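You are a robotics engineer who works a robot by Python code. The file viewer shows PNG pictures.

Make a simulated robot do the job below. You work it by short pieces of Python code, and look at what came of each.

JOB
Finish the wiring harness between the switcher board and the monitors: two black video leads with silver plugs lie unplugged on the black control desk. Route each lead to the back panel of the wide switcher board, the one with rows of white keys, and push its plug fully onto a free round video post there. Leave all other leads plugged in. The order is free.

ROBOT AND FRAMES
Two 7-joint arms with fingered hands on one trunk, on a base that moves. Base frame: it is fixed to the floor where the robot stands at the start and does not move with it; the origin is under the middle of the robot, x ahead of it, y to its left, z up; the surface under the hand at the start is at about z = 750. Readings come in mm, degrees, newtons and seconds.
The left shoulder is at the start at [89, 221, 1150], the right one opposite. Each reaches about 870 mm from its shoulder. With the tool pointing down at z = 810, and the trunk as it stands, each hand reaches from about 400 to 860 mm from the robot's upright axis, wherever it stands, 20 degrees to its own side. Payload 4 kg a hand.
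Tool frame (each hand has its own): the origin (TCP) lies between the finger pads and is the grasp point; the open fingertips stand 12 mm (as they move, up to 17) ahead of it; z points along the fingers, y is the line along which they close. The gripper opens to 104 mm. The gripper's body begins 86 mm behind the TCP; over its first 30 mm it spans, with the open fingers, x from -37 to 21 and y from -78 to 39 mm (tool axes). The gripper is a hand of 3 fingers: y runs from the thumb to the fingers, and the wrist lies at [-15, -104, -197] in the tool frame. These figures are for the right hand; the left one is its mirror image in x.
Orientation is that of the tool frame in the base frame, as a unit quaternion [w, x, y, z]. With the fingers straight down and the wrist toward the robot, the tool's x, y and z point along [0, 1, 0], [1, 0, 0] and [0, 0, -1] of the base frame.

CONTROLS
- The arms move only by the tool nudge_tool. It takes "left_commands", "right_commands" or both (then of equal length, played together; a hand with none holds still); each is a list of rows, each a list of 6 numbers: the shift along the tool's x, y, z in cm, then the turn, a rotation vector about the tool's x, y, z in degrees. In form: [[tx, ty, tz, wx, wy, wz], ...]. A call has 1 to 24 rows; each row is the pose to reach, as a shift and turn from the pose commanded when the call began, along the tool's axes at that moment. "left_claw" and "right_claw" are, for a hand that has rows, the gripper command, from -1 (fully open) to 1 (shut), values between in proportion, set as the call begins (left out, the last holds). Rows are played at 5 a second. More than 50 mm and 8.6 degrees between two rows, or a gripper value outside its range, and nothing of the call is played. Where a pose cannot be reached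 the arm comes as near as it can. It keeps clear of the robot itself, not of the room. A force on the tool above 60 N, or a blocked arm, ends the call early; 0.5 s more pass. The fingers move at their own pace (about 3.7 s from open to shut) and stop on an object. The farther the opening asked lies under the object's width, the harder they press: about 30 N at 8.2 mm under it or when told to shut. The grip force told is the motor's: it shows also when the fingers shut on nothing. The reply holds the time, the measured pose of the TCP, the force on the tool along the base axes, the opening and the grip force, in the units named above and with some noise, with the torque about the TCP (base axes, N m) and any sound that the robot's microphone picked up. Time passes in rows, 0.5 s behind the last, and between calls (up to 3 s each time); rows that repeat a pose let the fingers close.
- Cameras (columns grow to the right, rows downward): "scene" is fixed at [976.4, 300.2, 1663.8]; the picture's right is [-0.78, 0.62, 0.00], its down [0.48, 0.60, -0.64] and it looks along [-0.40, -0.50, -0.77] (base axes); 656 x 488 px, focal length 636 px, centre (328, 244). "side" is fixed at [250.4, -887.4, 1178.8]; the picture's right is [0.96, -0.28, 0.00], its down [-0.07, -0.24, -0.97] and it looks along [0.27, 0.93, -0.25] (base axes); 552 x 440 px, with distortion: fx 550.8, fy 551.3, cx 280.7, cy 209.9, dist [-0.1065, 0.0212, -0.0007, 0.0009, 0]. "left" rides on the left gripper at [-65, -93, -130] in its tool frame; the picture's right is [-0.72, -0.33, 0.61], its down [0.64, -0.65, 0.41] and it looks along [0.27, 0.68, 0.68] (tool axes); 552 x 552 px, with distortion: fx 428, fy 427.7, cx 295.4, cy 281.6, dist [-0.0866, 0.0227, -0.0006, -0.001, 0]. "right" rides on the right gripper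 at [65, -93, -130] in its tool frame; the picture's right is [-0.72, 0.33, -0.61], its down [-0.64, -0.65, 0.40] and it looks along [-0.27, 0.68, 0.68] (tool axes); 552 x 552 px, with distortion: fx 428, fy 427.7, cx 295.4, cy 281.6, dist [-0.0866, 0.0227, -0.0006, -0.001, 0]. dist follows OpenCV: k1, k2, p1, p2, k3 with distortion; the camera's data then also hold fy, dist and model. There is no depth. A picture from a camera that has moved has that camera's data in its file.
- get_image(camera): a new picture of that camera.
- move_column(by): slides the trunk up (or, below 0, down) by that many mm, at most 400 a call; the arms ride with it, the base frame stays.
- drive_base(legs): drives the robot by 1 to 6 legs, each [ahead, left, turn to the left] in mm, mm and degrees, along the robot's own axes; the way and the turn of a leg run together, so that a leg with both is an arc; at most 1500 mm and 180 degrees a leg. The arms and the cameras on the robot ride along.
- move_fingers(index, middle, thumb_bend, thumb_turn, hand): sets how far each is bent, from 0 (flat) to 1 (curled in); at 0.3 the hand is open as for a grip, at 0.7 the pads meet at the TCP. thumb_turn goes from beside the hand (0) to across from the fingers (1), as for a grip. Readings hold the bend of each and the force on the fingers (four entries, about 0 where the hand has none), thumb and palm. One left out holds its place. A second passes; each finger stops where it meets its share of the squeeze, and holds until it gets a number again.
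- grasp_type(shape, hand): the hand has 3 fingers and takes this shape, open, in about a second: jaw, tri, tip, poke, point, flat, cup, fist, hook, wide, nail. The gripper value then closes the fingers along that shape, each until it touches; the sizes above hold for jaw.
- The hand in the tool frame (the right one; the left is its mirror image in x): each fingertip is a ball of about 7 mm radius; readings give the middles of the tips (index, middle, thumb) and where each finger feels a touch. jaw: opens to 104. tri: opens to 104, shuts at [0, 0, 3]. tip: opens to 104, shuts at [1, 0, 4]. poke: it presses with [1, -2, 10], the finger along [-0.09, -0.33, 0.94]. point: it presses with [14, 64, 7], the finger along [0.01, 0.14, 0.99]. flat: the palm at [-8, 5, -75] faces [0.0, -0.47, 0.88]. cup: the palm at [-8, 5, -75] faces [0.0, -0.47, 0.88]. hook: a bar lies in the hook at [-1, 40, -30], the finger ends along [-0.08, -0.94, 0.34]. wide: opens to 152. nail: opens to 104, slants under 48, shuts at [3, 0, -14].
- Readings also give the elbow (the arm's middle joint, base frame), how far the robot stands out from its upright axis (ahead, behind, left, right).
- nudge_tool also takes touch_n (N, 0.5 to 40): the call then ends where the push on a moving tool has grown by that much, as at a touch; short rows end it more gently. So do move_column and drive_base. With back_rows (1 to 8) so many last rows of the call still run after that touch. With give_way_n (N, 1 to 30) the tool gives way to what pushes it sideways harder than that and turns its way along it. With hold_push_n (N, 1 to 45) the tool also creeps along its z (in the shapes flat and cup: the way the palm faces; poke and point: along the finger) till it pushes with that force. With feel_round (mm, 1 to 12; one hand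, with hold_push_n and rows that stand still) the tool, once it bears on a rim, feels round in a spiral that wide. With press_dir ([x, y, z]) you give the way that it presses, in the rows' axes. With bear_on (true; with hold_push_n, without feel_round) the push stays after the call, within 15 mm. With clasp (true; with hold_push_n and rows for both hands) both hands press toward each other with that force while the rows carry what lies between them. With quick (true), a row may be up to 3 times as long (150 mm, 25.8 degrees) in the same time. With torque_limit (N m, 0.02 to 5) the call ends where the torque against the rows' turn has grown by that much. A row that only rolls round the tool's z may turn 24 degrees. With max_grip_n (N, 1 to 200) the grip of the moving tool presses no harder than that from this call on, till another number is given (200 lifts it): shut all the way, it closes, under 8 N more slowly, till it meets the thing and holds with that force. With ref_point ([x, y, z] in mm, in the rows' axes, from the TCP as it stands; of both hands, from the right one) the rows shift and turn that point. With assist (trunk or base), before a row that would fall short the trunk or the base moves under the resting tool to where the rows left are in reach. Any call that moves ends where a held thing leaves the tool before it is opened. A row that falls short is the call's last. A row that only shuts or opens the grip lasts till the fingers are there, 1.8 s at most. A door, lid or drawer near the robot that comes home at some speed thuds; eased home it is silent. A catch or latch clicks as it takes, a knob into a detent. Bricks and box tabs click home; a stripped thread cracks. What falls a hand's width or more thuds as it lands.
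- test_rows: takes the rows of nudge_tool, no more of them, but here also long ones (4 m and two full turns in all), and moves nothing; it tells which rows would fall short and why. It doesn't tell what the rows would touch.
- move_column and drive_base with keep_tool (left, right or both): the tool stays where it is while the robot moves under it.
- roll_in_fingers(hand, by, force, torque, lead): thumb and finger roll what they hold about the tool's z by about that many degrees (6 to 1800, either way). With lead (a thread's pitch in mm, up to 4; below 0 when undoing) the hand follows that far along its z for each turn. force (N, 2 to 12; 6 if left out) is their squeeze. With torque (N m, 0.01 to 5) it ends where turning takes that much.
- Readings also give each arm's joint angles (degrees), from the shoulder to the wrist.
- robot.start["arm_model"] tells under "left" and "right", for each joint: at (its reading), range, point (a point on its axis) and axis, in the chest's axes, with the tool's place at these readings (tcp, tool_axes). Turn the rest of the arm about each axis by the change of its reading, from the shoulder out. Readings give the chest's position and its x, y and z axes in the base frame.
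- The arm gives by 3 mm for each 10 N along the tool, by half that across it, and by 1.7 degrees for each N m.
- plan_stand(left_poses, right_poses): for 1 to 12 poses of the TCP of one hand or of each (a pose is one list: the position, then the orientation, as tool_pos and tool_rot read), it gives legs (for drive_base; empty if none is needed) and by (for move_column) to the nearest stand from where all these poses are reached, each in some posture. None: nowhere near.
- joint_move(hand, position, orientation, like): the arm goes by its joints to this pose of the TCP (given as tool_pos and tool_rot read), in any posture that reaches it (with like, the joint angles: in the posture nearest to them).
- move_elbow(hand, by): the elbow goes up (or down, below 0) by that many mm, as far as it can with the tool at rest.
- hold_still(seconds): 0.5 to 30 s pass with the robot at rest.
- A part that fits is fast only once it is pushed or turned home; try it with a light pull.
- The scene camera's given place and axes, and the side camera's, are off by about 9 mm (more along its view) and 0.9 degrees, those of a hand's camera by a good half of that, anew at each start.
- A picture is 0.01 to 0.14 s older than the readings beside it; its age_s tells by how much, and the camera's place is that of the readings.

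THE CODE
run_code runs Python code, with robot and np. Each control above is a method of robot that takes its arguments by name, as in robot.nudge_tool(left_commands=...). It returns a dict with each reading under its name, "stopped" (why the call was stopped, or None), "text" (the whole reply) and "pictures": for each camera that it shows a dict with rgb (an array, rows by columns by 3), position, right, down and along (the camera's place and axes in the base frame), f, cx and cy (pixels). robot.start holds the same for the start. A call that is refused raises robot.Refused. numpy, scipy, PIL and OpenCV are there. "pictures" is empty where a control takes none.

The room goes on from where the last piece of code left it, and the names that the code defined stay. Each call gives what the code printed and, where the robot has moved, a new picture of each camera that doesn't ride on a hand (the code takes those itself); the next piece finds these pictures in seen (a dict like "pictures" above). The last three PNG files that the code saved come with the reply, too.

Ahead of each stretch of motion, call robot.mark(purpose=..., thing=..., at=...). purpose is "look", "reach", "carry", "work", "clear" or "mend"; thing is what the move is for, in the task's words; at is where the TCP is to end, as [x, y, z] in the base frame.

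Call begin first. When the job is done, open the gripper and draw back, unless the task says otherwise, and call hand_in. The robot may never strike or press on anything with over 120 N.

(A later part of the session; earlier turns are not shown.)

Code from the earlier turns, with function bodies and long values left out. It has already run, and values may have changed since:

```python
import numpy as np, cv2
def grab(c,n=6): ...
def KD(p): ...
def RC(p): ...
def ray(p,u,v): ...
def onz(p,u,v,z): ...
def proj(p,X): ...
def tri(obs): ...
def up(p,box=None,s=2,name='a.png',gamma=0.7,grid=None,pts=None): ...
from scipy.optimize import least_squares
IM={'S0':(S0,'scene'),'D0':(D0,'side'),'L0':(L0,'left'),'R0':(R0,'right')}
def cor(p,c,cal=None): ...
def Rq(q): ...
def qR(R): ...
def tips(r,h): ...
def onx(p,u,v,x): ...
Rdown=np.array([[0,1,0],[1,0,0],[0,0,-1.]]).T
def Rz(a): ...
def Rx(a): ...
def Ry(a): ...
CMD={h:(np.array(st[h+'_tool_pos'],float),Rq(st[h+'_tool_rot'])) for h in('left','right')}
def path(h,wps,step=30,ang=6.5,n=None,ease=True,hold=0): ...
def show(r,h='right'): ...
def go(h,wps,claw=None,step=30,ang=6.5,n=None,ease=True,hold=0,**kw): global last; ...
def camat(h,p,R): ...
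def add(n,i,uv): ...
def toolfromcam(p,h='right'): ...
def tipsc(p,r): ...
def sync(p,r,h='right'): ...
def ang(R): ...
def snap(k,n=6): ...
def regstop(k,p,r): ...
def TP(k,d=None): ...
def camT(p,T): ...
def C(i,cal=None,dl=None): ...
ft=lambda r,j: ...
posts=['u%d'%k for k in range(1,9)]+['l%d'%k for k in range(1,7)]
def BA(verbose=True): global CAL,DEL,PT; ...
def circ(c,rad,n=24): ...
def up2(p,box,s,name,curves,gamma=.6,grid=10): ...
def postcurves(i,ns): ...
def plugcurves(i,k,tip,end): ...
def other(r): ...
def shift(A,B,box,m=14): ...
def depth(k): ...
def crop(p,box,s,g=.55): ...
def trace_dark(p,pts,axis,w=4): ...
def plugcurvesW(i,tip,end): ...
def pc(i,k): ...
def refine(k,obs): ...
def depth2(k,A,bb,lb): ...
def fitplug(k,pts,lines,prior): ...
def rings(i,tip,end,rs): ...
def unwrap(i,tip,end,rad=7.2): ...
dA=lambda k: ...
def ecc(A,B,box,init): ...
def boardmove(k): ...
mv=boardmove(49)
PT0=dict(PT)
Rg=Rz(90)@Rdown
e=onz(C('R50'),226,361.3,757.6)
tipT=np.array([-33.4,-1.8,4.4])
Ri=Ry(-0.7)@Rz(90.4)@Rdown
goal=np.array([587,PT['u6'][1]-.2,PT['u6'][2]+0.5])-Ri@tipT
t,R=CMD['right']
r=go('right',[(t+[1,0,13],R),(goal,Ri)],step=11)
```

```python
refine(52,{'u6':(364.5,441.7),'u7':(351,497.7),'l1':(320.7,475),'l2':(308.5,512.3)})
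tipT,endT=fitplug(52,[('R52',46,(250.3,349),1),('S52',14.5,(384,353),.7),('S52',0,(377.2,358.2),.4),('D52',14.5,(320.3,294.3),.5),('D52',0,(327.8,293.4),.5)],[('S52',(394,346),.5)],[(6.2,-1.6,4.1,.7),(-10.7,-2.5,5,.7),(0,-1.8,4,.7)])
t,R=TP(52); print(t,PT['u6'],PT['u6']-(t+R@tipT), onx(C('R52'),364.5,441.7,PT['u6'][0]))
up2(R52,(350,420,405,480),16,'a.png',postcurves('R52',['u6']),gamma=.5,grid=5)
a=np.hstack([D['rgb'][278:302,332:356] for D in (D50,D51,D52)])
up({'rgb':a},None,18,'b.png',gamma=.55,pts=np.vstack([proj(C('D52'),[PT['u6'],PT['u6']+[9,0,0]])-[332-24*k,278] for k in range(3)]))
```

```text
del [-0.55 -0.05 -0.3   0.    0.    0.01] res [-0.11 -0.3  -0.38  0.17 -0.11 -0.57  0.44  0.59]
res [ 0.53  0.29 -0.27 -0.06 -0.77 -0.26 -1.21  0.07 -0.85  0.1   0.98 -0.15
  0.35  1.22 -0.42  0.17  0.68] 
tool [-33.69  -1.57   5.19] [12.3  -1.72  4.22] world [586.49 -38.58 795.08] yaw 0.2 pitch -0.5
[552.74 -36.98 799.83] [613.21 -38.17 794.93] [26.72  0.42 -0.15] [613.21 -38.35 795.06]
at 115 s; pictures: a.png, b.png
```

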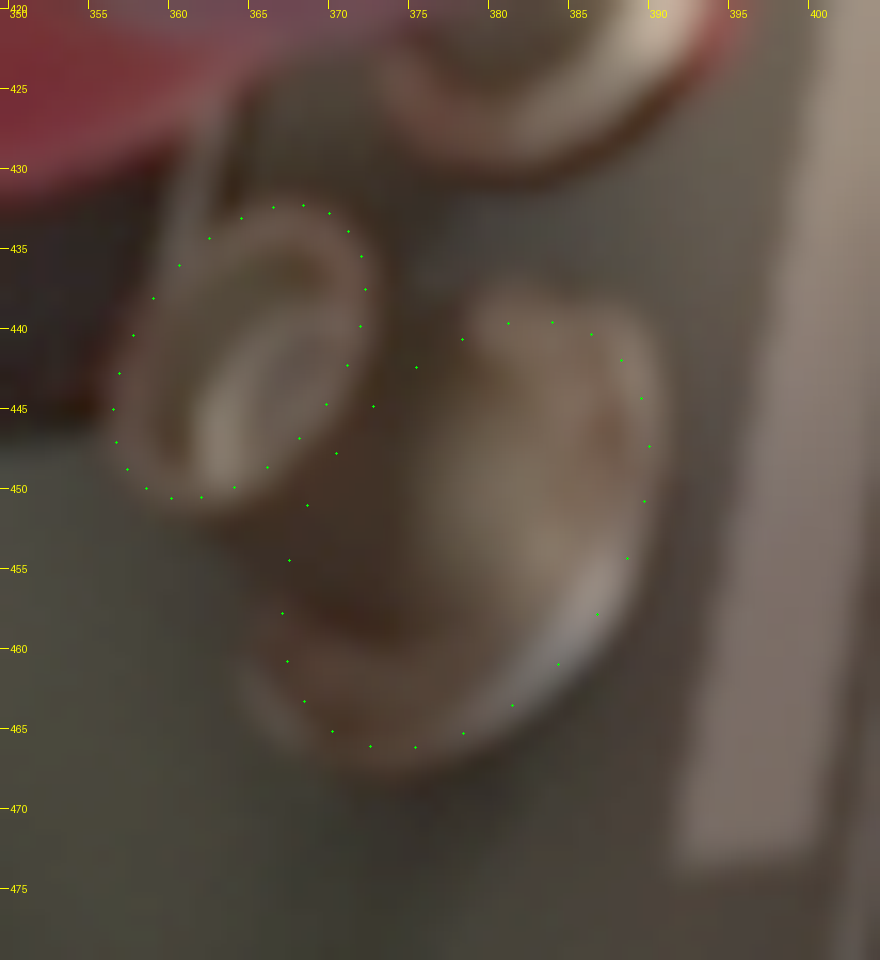

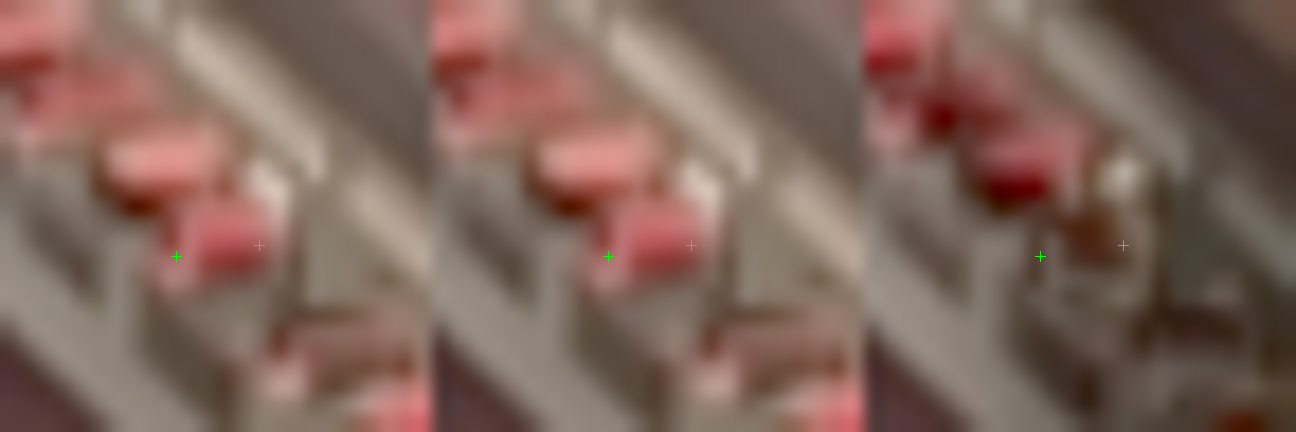

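```python
robot.mark(purpose='work',thing='second plug onto a free video post',at=[591,-36.5,800])
CMD['right']=TP(52); t,R=CMD['right']
r=go('right',[(t+[18,0.4,0.3],R),(t+[33,0.45,0.3],R)],n=11,touch_n=5); other(r)
snap(53); regstop(53,R53,r53)
t,R=TP(53); print(t+R@tipT)
up2(R53,(200,300,420,552),4.5,'a.png',pc('R53',53)+postcurves('R53',['u7','l2']),gamma=.5)
up2(D53,(310,272,365,310),18,'b.png',pc('D53',53),gamma=.5)
```

```text
stopped: None t 117.9
  tool_pos [582.4, -35.9, 800.8]
  tool_rot [0.005, -0.004, 1.0, -0.002]
  force [-4.1, 0.8, -0.4]
  ft_torque [-0.01, 0.01, 0.02]
  opening 3.3
  grip_force 19.0
  finger forces [10.7, 8.4, 0.1, 0.0, 18.4, 0.1]
  fingertips [[7.0, 7.2, 4.2], [-11.2, 8.1, 3.5], [1.2, -12.4, 2.3]]
  joint angles [49.7, 31.4, -43.5, 77.7, 83.5, -71.8, -52.0]
  elbow [338.1, -335.6, 983.4]
 * right_touch [[5.9, 3.1, 4.5], [-11.2, 4.1, 4.6], [0.1, -7.6, 3.7]]
 * right joints allow a turn about the tool's z of [140.0, -80.0]
['time_s: 117.9']
tool from cam [582.74 -36.15 801.37] [90.54 -0.58 -0.11] read [582.4, -35.9, 800.8] [90.46 -0.57 -0.23]
[616.32 -37.31 796.24]
at 118 s; pictures: scene, side, a.png, b.png
```

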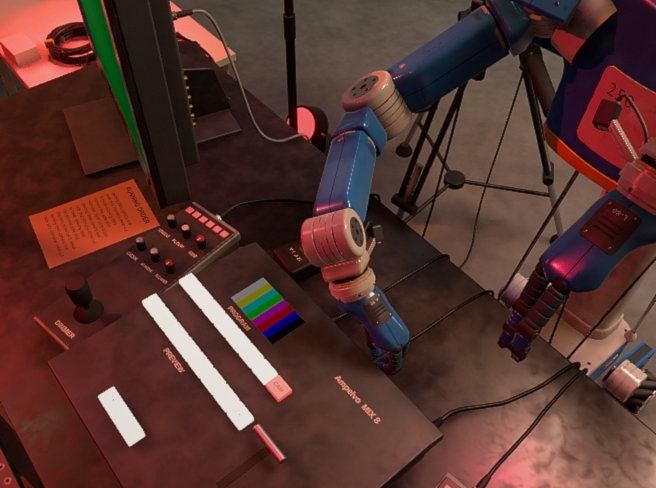

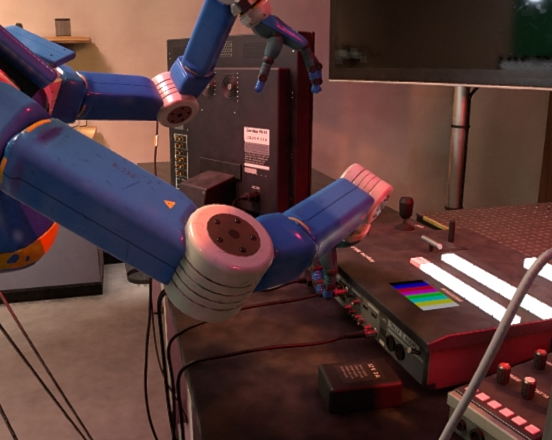

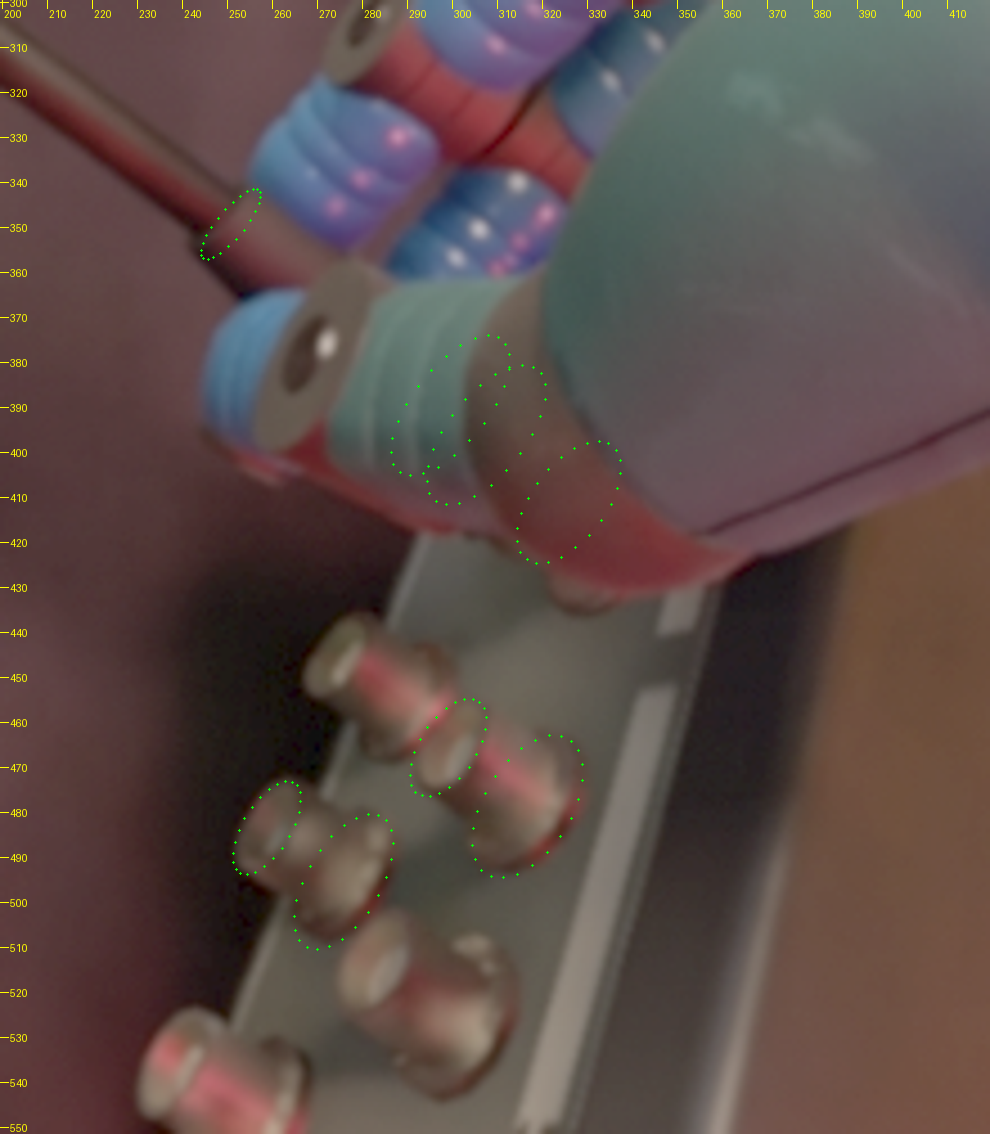

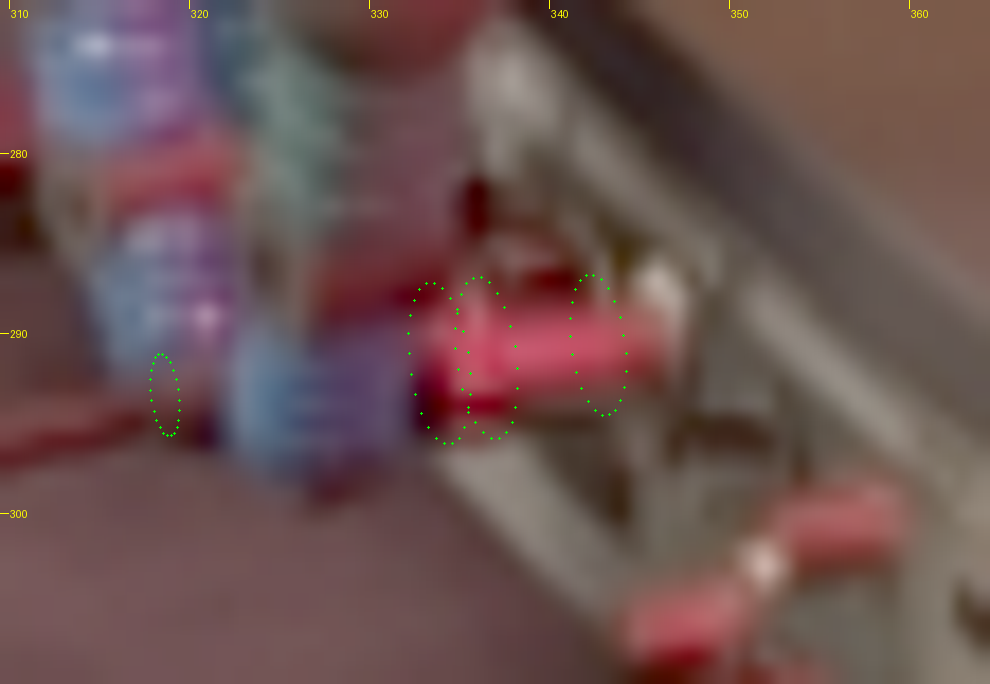

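```python
import inspect
t,R=CMD['right']
robot.mark(purpose='work',thing='second plug onto a free video post',at=[float(x) for x in (np.array([582.5,-36,801])+[10,0,0])])
r=go('right',[(t+[20,-1.2,0],R)],n=10,ease=False,touch_n=28,max_grip_n=30,claw=1)
other(r)
snap(54,3)
```

```text
stopped: None t 120.4
  tool_pos [599.0, -34.0, 804.4]
  tool_rot [0.003, -0.01, 1.0, -0.001]
  force [-16.8, -0.7, 9.3]
  ft_torque [-0.09, 0.04, 0.19]
  opening 2.6
  grip_force 27.5
  finger forces [0.0, 14.1, 0.0, 0.0, 27.3, 0.0]
  fingertips [[6.5, 3.6, 2.3], [-8.5, 6.9, 3.7], [7.1, -4.4, 0.7]]
  joint angles [52.3, 29.2, -43.2, 71.1, 84.9, -72.9, -55.8]
  elbow [350.8, -320.1, 989.0]
 * right_touch [None, [-9.3, 2.8, 6.0], [2.9, -4.5, 6.4]]
 * right joints allow a turn about the tool's z of [150.0, -50.0]
 * heard snap
['time_s: 120.4', 'heard: snap']
tool from cam [598.18 -34.79 805.26] [91.11 -0.26 -0.02] read [599.0, -34.0, 804.4] [91.15 -0.34 -0.11]
at 120 s; pictures: scene, side
```

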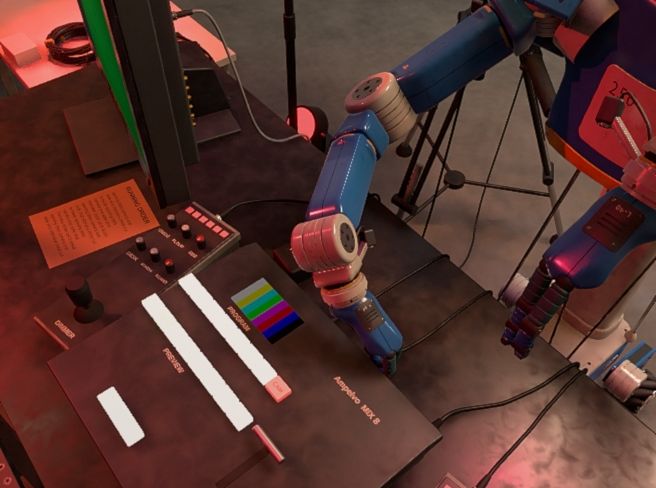

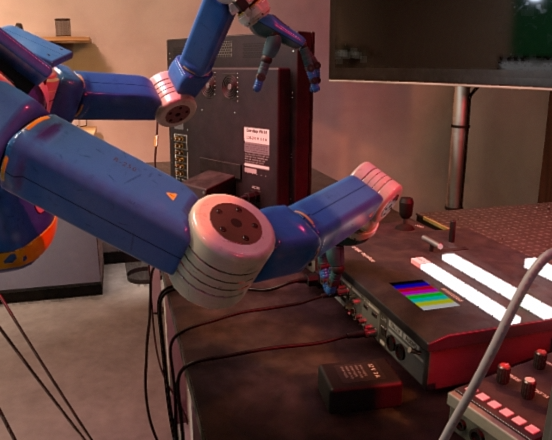

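```python
from PIL import Image
Image.fromarray(np.clip(R54['rgb'],0,255).astype(np.uint8)).resize((1104,1104),Image.LANCZOS).save('a.png')
up(R54,(180,220,400,400),5,'b.png',0.6)
up(R53,(180,220,400,400),5,'c.png',0.6)
```

```text
at 120 s; pictures: a.png, b.png, c.png
```

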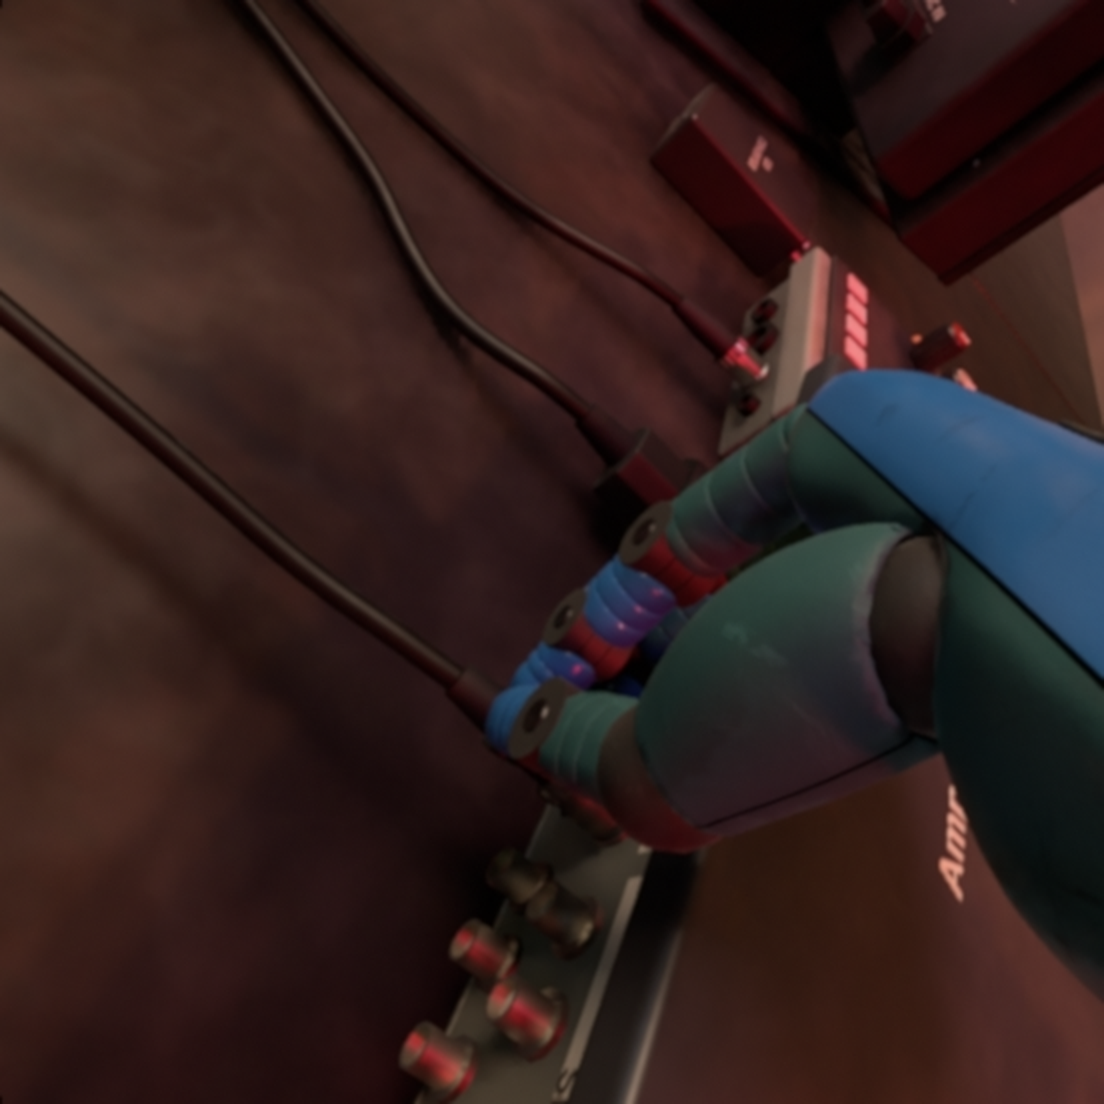

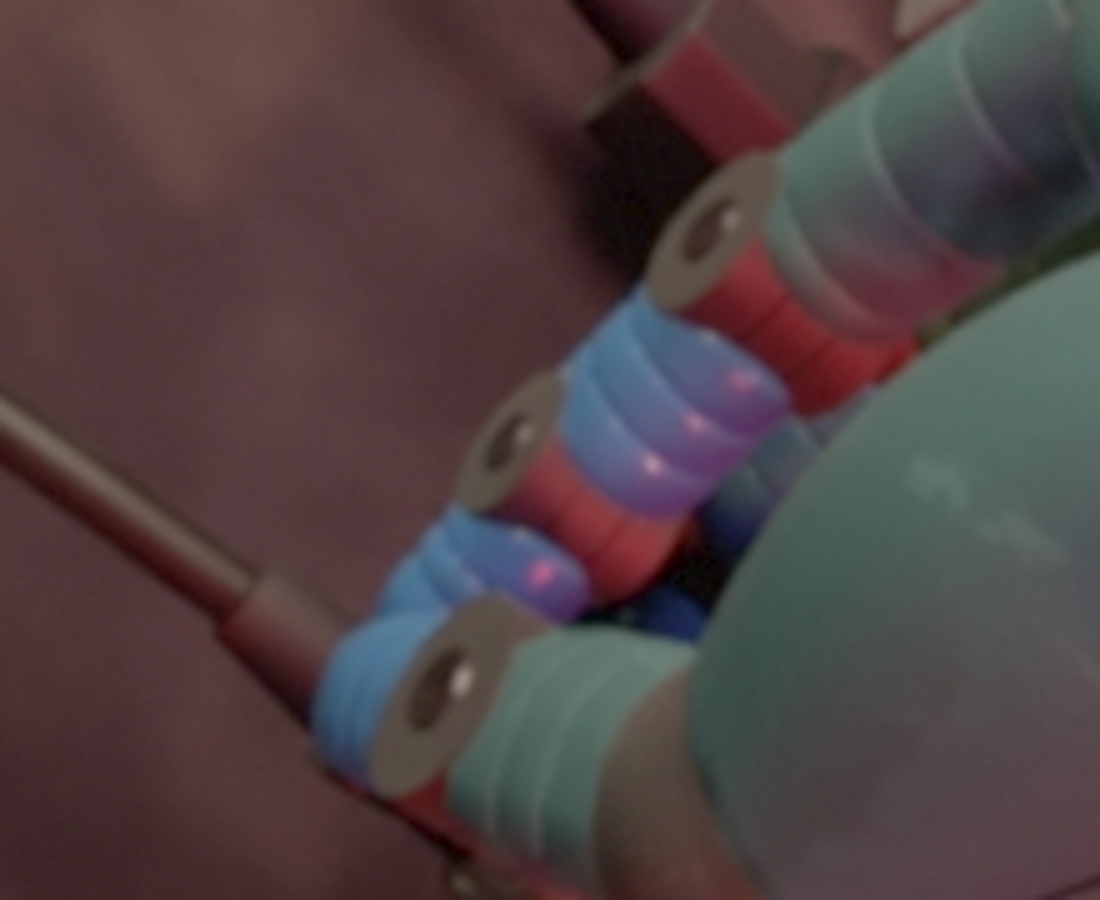

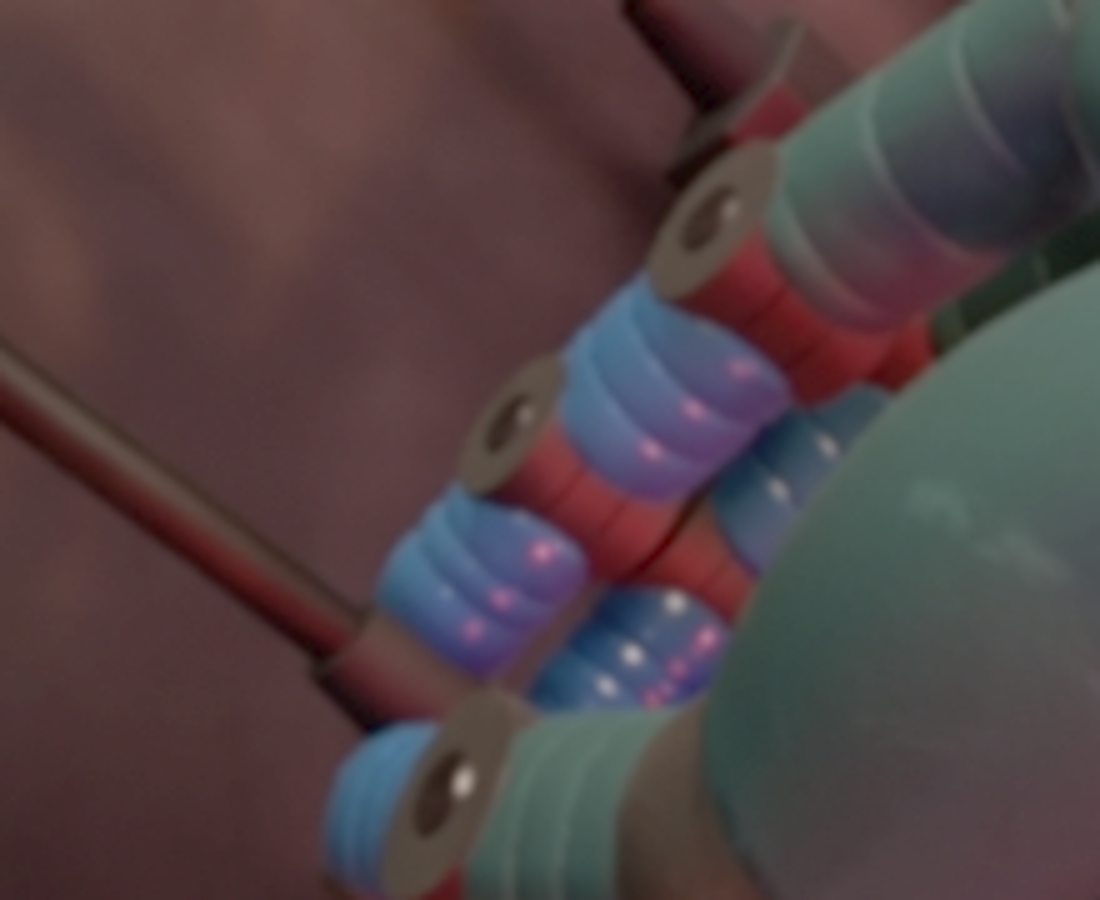

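```python
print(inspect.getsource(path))
print(boardmove(53)); print(boardmove(54))
```

```text
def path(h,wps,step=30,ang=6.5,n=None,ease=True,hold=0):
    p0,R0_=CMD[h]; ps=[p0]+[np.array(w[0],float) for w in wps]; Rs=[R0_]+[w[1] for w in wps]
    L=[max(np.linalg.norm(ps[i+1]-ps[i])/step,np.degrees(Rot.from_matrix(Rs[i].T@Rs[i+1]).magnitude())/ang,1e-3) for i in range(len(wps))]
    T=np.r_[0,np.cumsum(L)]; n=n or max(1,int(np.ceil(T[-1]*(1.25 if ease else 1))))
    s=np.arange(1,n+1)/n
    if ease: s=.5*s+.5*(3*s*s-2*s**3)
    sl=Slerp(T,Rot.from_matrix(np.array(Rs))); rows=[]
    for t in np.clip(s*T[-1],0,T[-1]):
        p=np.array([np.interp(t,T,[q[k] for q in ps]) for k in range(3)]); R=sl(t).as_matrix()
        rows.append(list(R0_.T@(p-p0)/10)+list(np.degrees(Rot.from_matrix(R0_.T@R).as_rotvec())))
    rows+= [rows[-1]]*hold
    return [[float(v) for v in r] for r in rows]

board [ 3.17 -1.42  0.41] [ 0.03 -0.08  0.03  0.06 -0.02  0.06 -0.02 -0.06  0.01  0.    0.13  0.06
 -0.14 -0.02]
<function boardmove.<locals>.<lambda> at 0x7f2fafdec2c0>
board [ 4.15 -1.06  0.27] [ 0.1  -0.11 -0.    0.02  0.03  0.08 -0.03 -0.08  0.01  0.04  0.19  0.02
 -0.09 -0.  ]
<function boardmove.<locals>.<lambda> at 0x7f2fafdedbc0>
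at 120 s; pictures: none, as the robot has not moved
```

```python
t,R=CMD['right']
robot.mark(purpose='work',thing='second plug: light test pull',at=[588.5,-36.2,799.5])
r=go('right',[([595,-35.8,803.5],R),([588.5,-36.2,799.5],R)],n=4,ease=False,claw=0.62,hold=1)
other(r)
```

```text
stopped: None t 121.7
  tool_pos [589.6, -36.1, 799.1]
  tool_rot [0.006, -0.003, 1.0, -0.002]
  force [-0.3, 0.1, -0.4]
  ft_torque [-0.02, 0.0, 0.01]
  opening 20.2
  grip_force 0.0
  finger forces [0.1, 0.0, 0.0, 0.0, 0.0, 0.1]
  fingertips [[6.5, 17.0, 3.3], [-11.3, 16.9, 3.9], [1.1, -18.0, 2.9]]
  joint angles [50.1, 30.9, -43.3, 76.4, 83.3, -71.8, -52.8]
  elbow [342.9, -331.9, 982.4]
 * right joints allow a turn about the tool's z of [140.0, -70.0]
['time_s: 121.7']
at 122 s; pictures: scene, side
```

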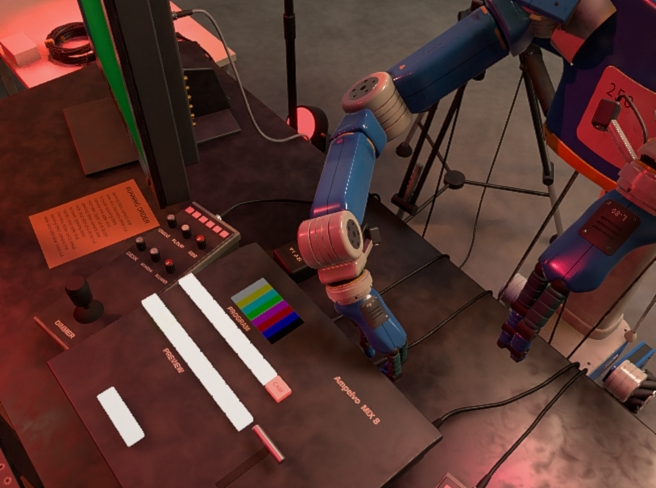

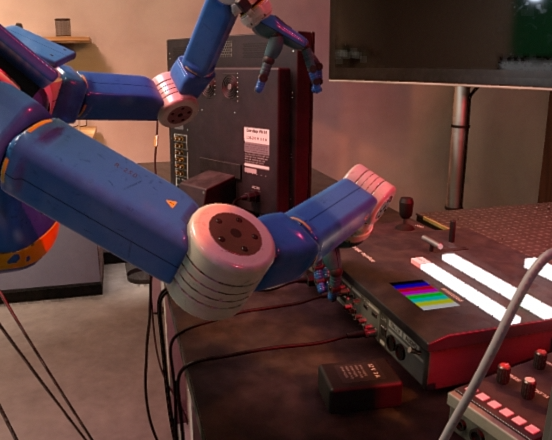

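```python
snap(55,5)
up(R55,(160,240,400,500),4,'b.png',0.55,grid=20)
```

```text
tool from cam [588.8  -35.12 797.88] [90.56 -0.67 -0.11] read [589.6, -36.1, 799.1] [90.34 -0.69 -0.23]
at 122 s; pictures: b.png
```

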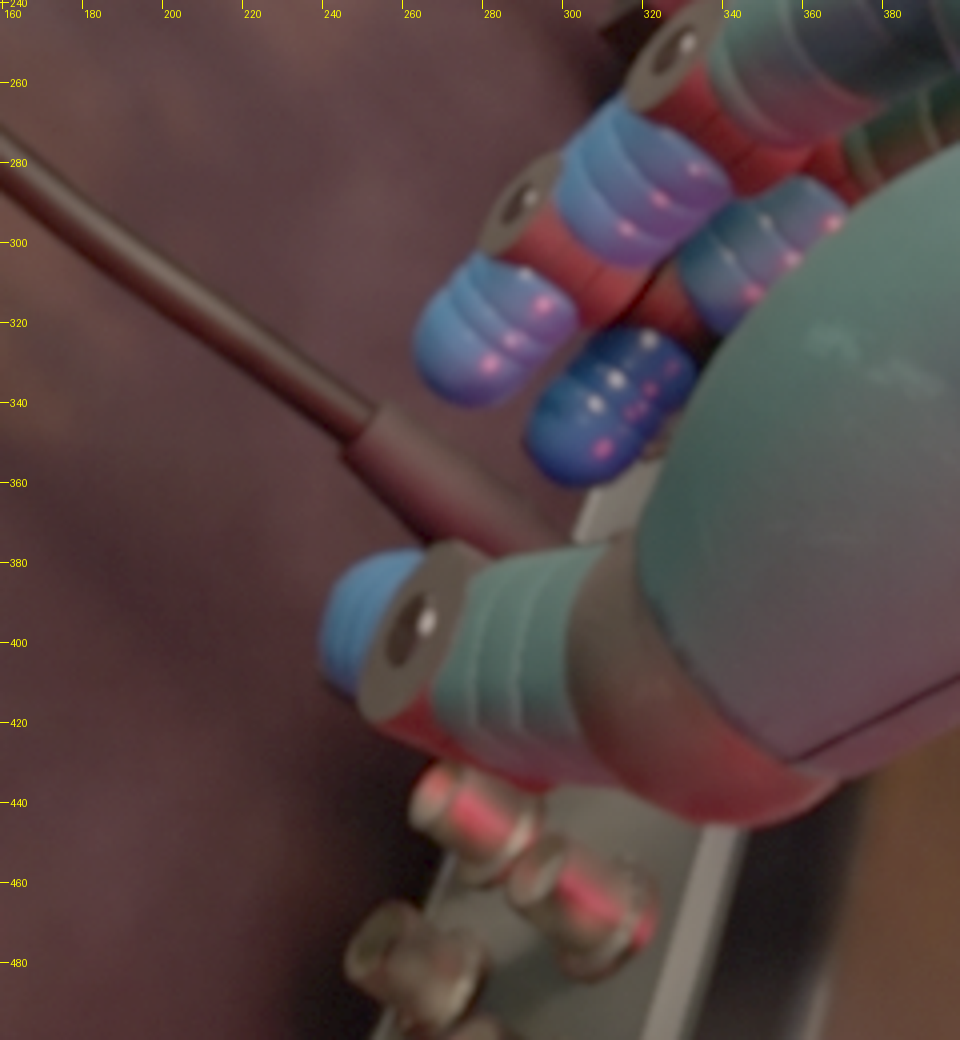

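```python
t,R=CMD['right']
r=go('right',[(t+[0,-0.5,0.5],R)],n=1,ease=False,claw=1,hold=4,max_grip_n=15)
other(r)
t,R=CMD['right']
r=go('right',[(t+[-4.5,0.2,0],R)],n=3,ease=False,hold=2,touch_n=7)
other(r)
snap(56,4)
up(R56,(160,240,400,500),4,'b.png',0.55,grid=20)
```

```text
stopped: None t 123.8
  tool_pos [588.2, -35.0, 802.7]
  tool_rot [0.006, -0.004, 1.0, -0.002]
  force [-1.4, 0.9, 5.2]
  ft_torque [0.0, -0.01, 0.0]
  opening 3.8
  grip_force 4.9
  finger forces [0.0, 2.0, 0.0, 0.1, 5.3, 0.0]
  fingertips [[6.6, 4.2, 3.6], [-11.0, 7.1, 3.0], [1.1, -6.8, 1.9]]
  joint angles [50.1, 31.0, -43.2, 76.7, 83.4, -72.0, -52.7]
  elbow [343.6, -333.1, 984.6]
 * left_mean force [-0.13, 0.1, -0.11]
 * right_mean force [-1.29, 0.53, 4.99]
 * right_touch [None, [-10.8, 2.9, 6.2], [1.2, -2.5, 5.2]]
 * right joints allow a turn about the tool's z of [140.0, -70.0]
['time_s: 123.8']
stopped: None t 125.0
  tool_pos [584.9, -36.9, 802.2]
  tool_rot [0.007, -0.003, 1.0, -0.002]
  force [3.1, -0.7, 4.4]
  ft_torque [0.02, -0.05, 0.02]
  opening 3.0
  grip_force 4.5
  finger forces [0.0, 2.4, 0.0, 0.0, 4.0, 0.0]
  fingertips [[6.6, 4.2, 3.6], [-11.1, 7.5, 3.9], [0.2, -6.7, 2.0]]
  joint angles [49.7, 31.3, -43.2, 77.7, 83.1, -71.9, -52.0]
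  elbow [343.3, -333.3, 983.7]
 * left_mean force [-0.28, 0.35, 0.26]
 * right_mean force [1.99, 0.19, 4.2]
 * right_touch [None, [-11.2, 3.3, 6.8], [-0.1, -3.1, 4.3]]
 * right joints allow a turn about the tool's z of [140.0, -80.0]
['time_s: 125.0']
tool from cam [585.01 -35.61 801.67] [90.48 -0.84 -0.11] read [584.9, -36.9, 802.2] [90.34 -0.8  -0.23]
at 125 s; pictures: scene, side, b.png
```

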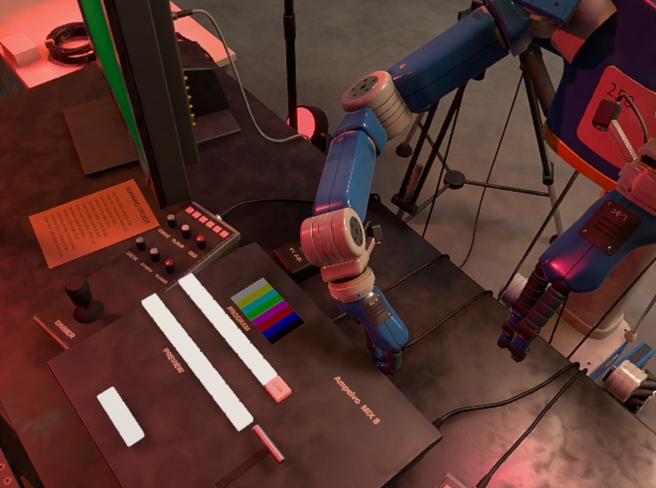

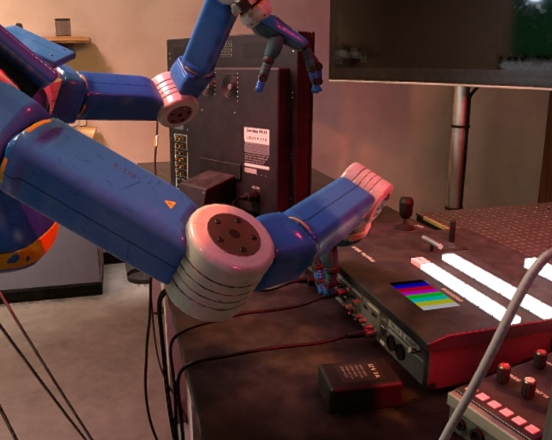

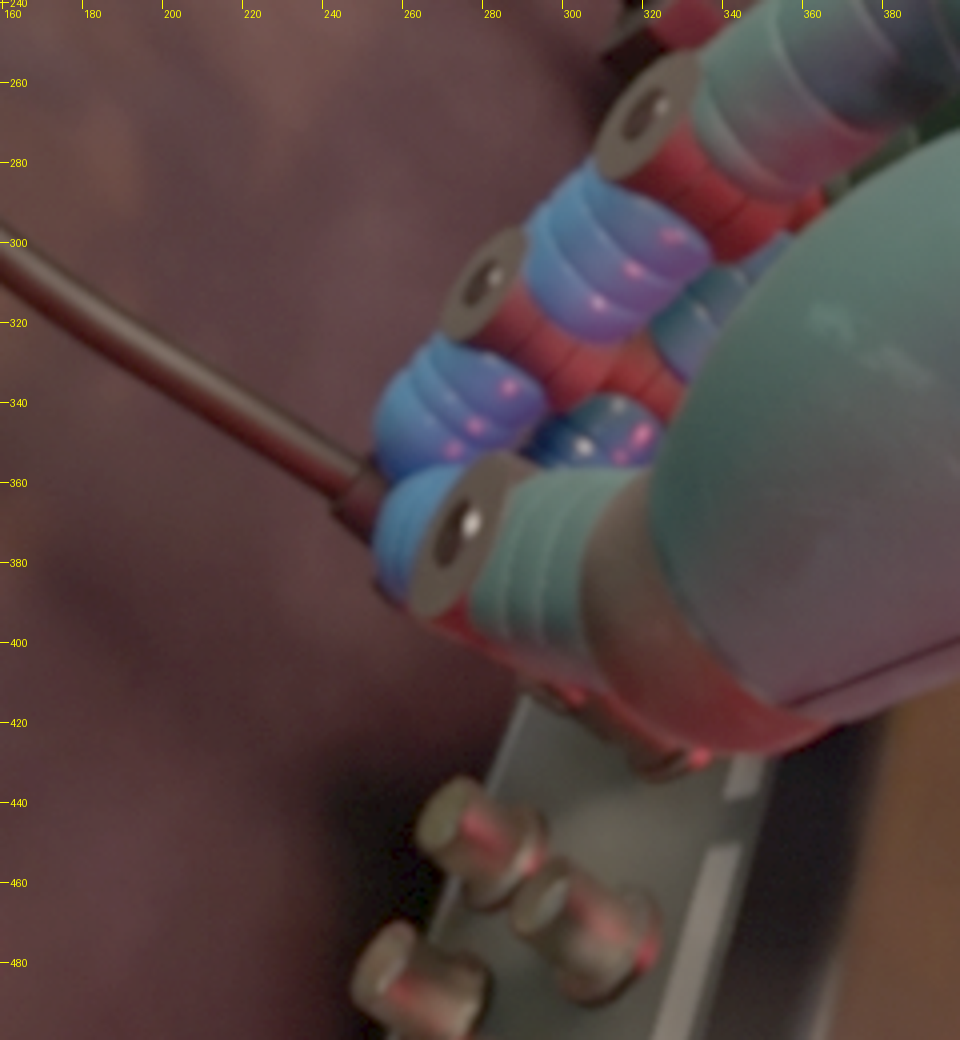

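```python
t,R=CMD['right']
robot.mark(purpose='clear',thing='second plug',at=[560,-2,830])
r=go('right',[(t+[2,0,3],R)],n=1,ease=False,claw=0.35,hold=2)
t,R=CMD['right']
r=go('right',[(t+[-5,0,19],R),([560,-2,830],Rz(90)@Rdown)],n=6)
other(r)
snap(57,8)
up(R57,None,2,'a.png',0.6,grid=50)
up(R57,(200,420,360,552),7,'b.png',0.55,grid=20)
```

```text
stopped: None t 126.1
  tool_pos [588.2, -35.7, 803.8]
  tool_rot [0.006, -0.004, 1.0, -0.002]
  force [0.0, -0.5, -0.3]
  ft_torque [0.0, -0.02, -0.01]
  opening 30.8
  grip_force 0.0
  finger forces [0.0, 0.1, 0.0, 0.0, 0.0, 0.0]
  fingertips [[5.9, 23.5, 3.3], [-10.7, 24.3, 3.5], [0.1, -25.4, 3.2]]
  joint angles [50.0, 31.2, -43.2, 77.4, 83.2, -72.1, -52.0]
  elbow [342.8, -332.1, 985.8]
 * left_mean force [-0.15, -0.11, -0.02]
 * right_mean force [-0.33, -0.12, 0.26]
 * right joints allow a turn about the tool's z of [140.0, -80.0]
stopped: None t 127.6
  tool_pos [561.2, -1.4, 830.7]
  tool_rot [0.004, -0.004, 1.0, 0.0]
  force [-0.5, -0.5, 0.4]
  ft_torque [-0.03, 0.01, -0.03]
  opening 33.2
  grip_force 0.1
  finger forces [0.0, 0.1, 0.1, 0.0, 0.0, 0.1]
  fingertips [[5.9, 23.6, 4.4], [-10.7, 24.3, 3.5], [0.1, -25.4, 3.2]]
  joint angles [50.7, 30.7, -43.8, 85.2, 81.0, -72.9, -42.9]
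  elbow [341.8, -329.0, 985.2]
 * right joints allow a turn about the tool's z of [200.0, -130.0]
['time_s: 127.6']
tool from cam [558.93  -1.56 830.05] [90.42 -0.27  0.03] read [561.2, -1.4, 830.7] [90.46 -0.46  0.  ]
at 128 s; pictures: scene, side, a.png, b.png
```

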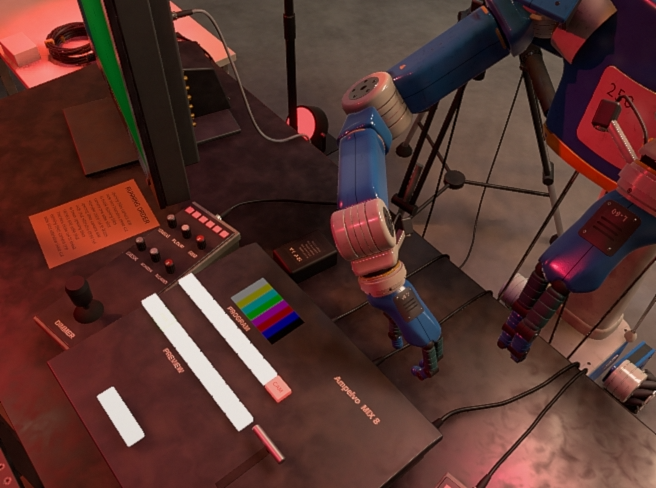

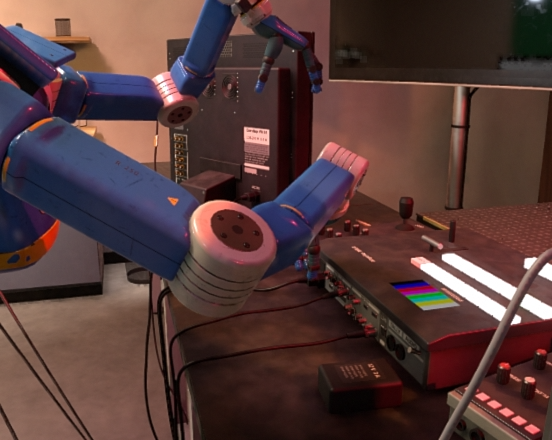

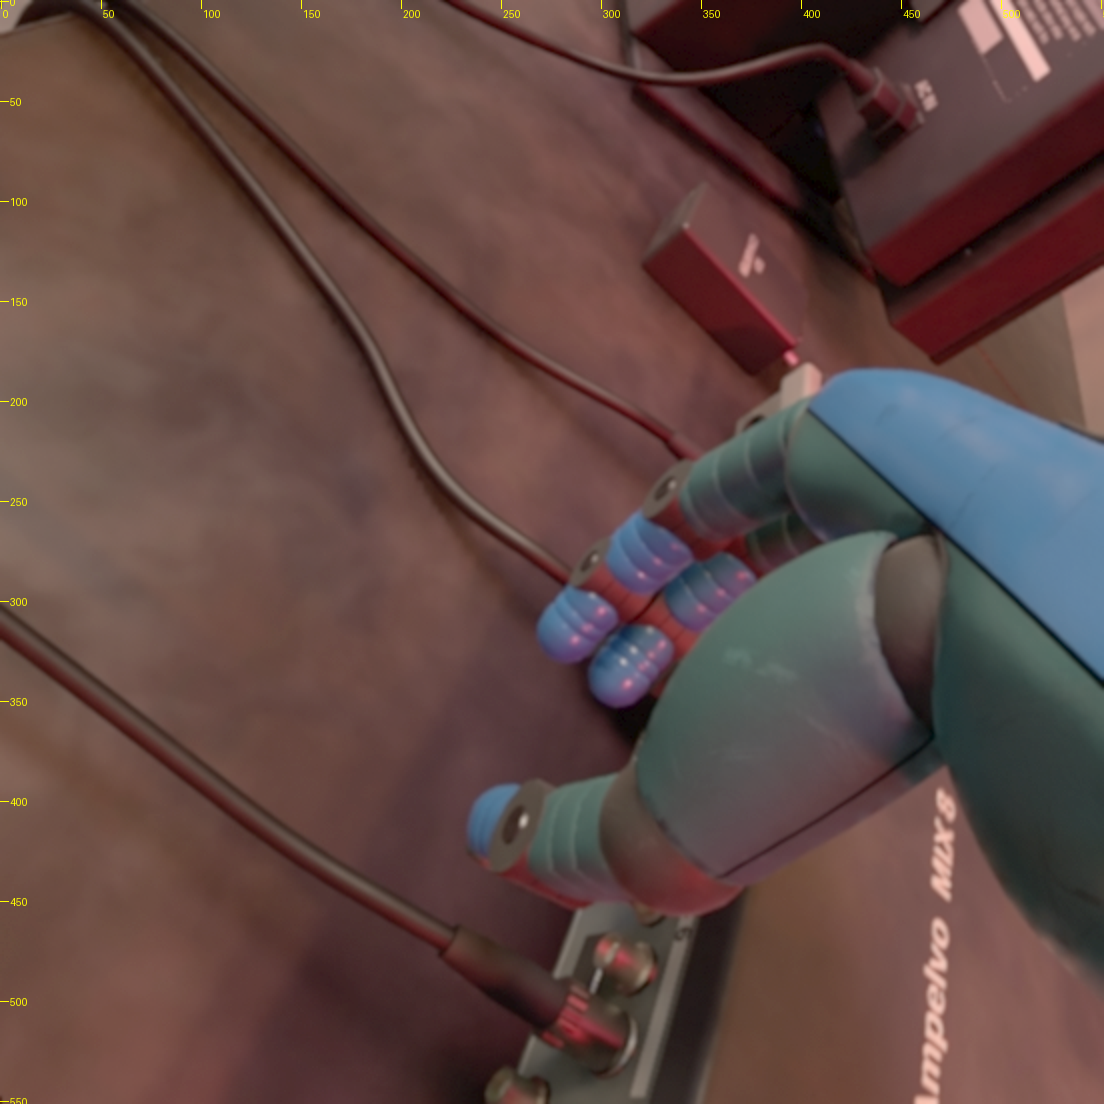

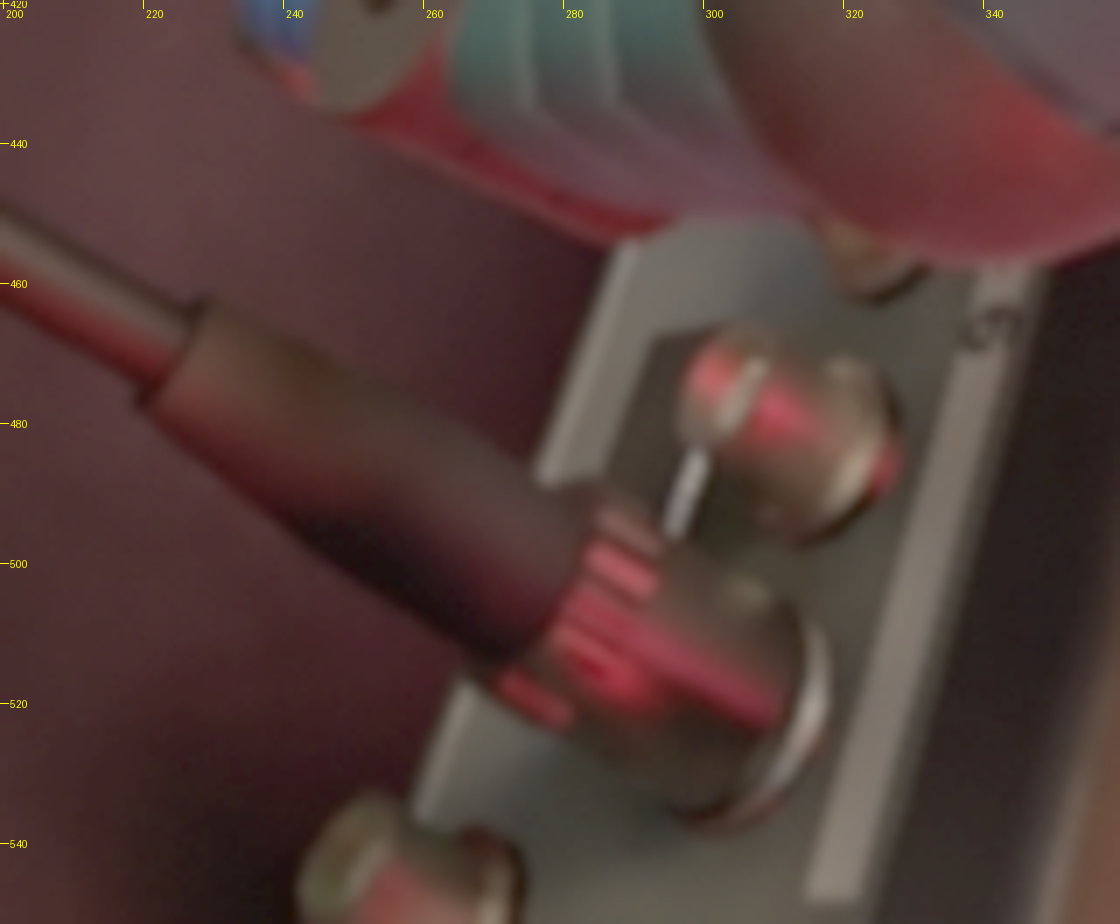

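```python
regstop(57,R57,r57)
c=C('R57')
def along(uv,y,z):
    xs=np.arange(560,640,.05); P=np.c_[xs,np.full_like(xs,y),np.full_like(xs,z)]
    q=np.array(proj(c,P)); d=np.linalg.norm(q-np.array(uv),axis=1); i=d.argmin(); return round(xs[i],1),round(d[i],1)
print('boot end',along((200+172/7,420+352/7),-38.2,794.9))
print('u5 end',along((200+722/7,420+385/7),-19.5,794.9))
print('u5 base',along((200+830/7,420+452/7),-19.5,794.9))
print('u6 collar',along((200+740/7,420+705/7),-38.2,794.9))
up2(R57,(200,420,360,552),7,'b.png',postcurves('R57',['u5','u6'])+[proj(c,circ(PT['u6']+[9-46,0,0],3.3))])
```

```text
boot end (np.float64(575.3), np.float64(1.7))
u5 end (np.float64(614.6), np.float64(0.4))
u5 base (np.float64(625.0), np.float64(1.7))
u6 collar (np.float64(624.1), np.float64(2.3))
at 128 s; pictures: b.png
```

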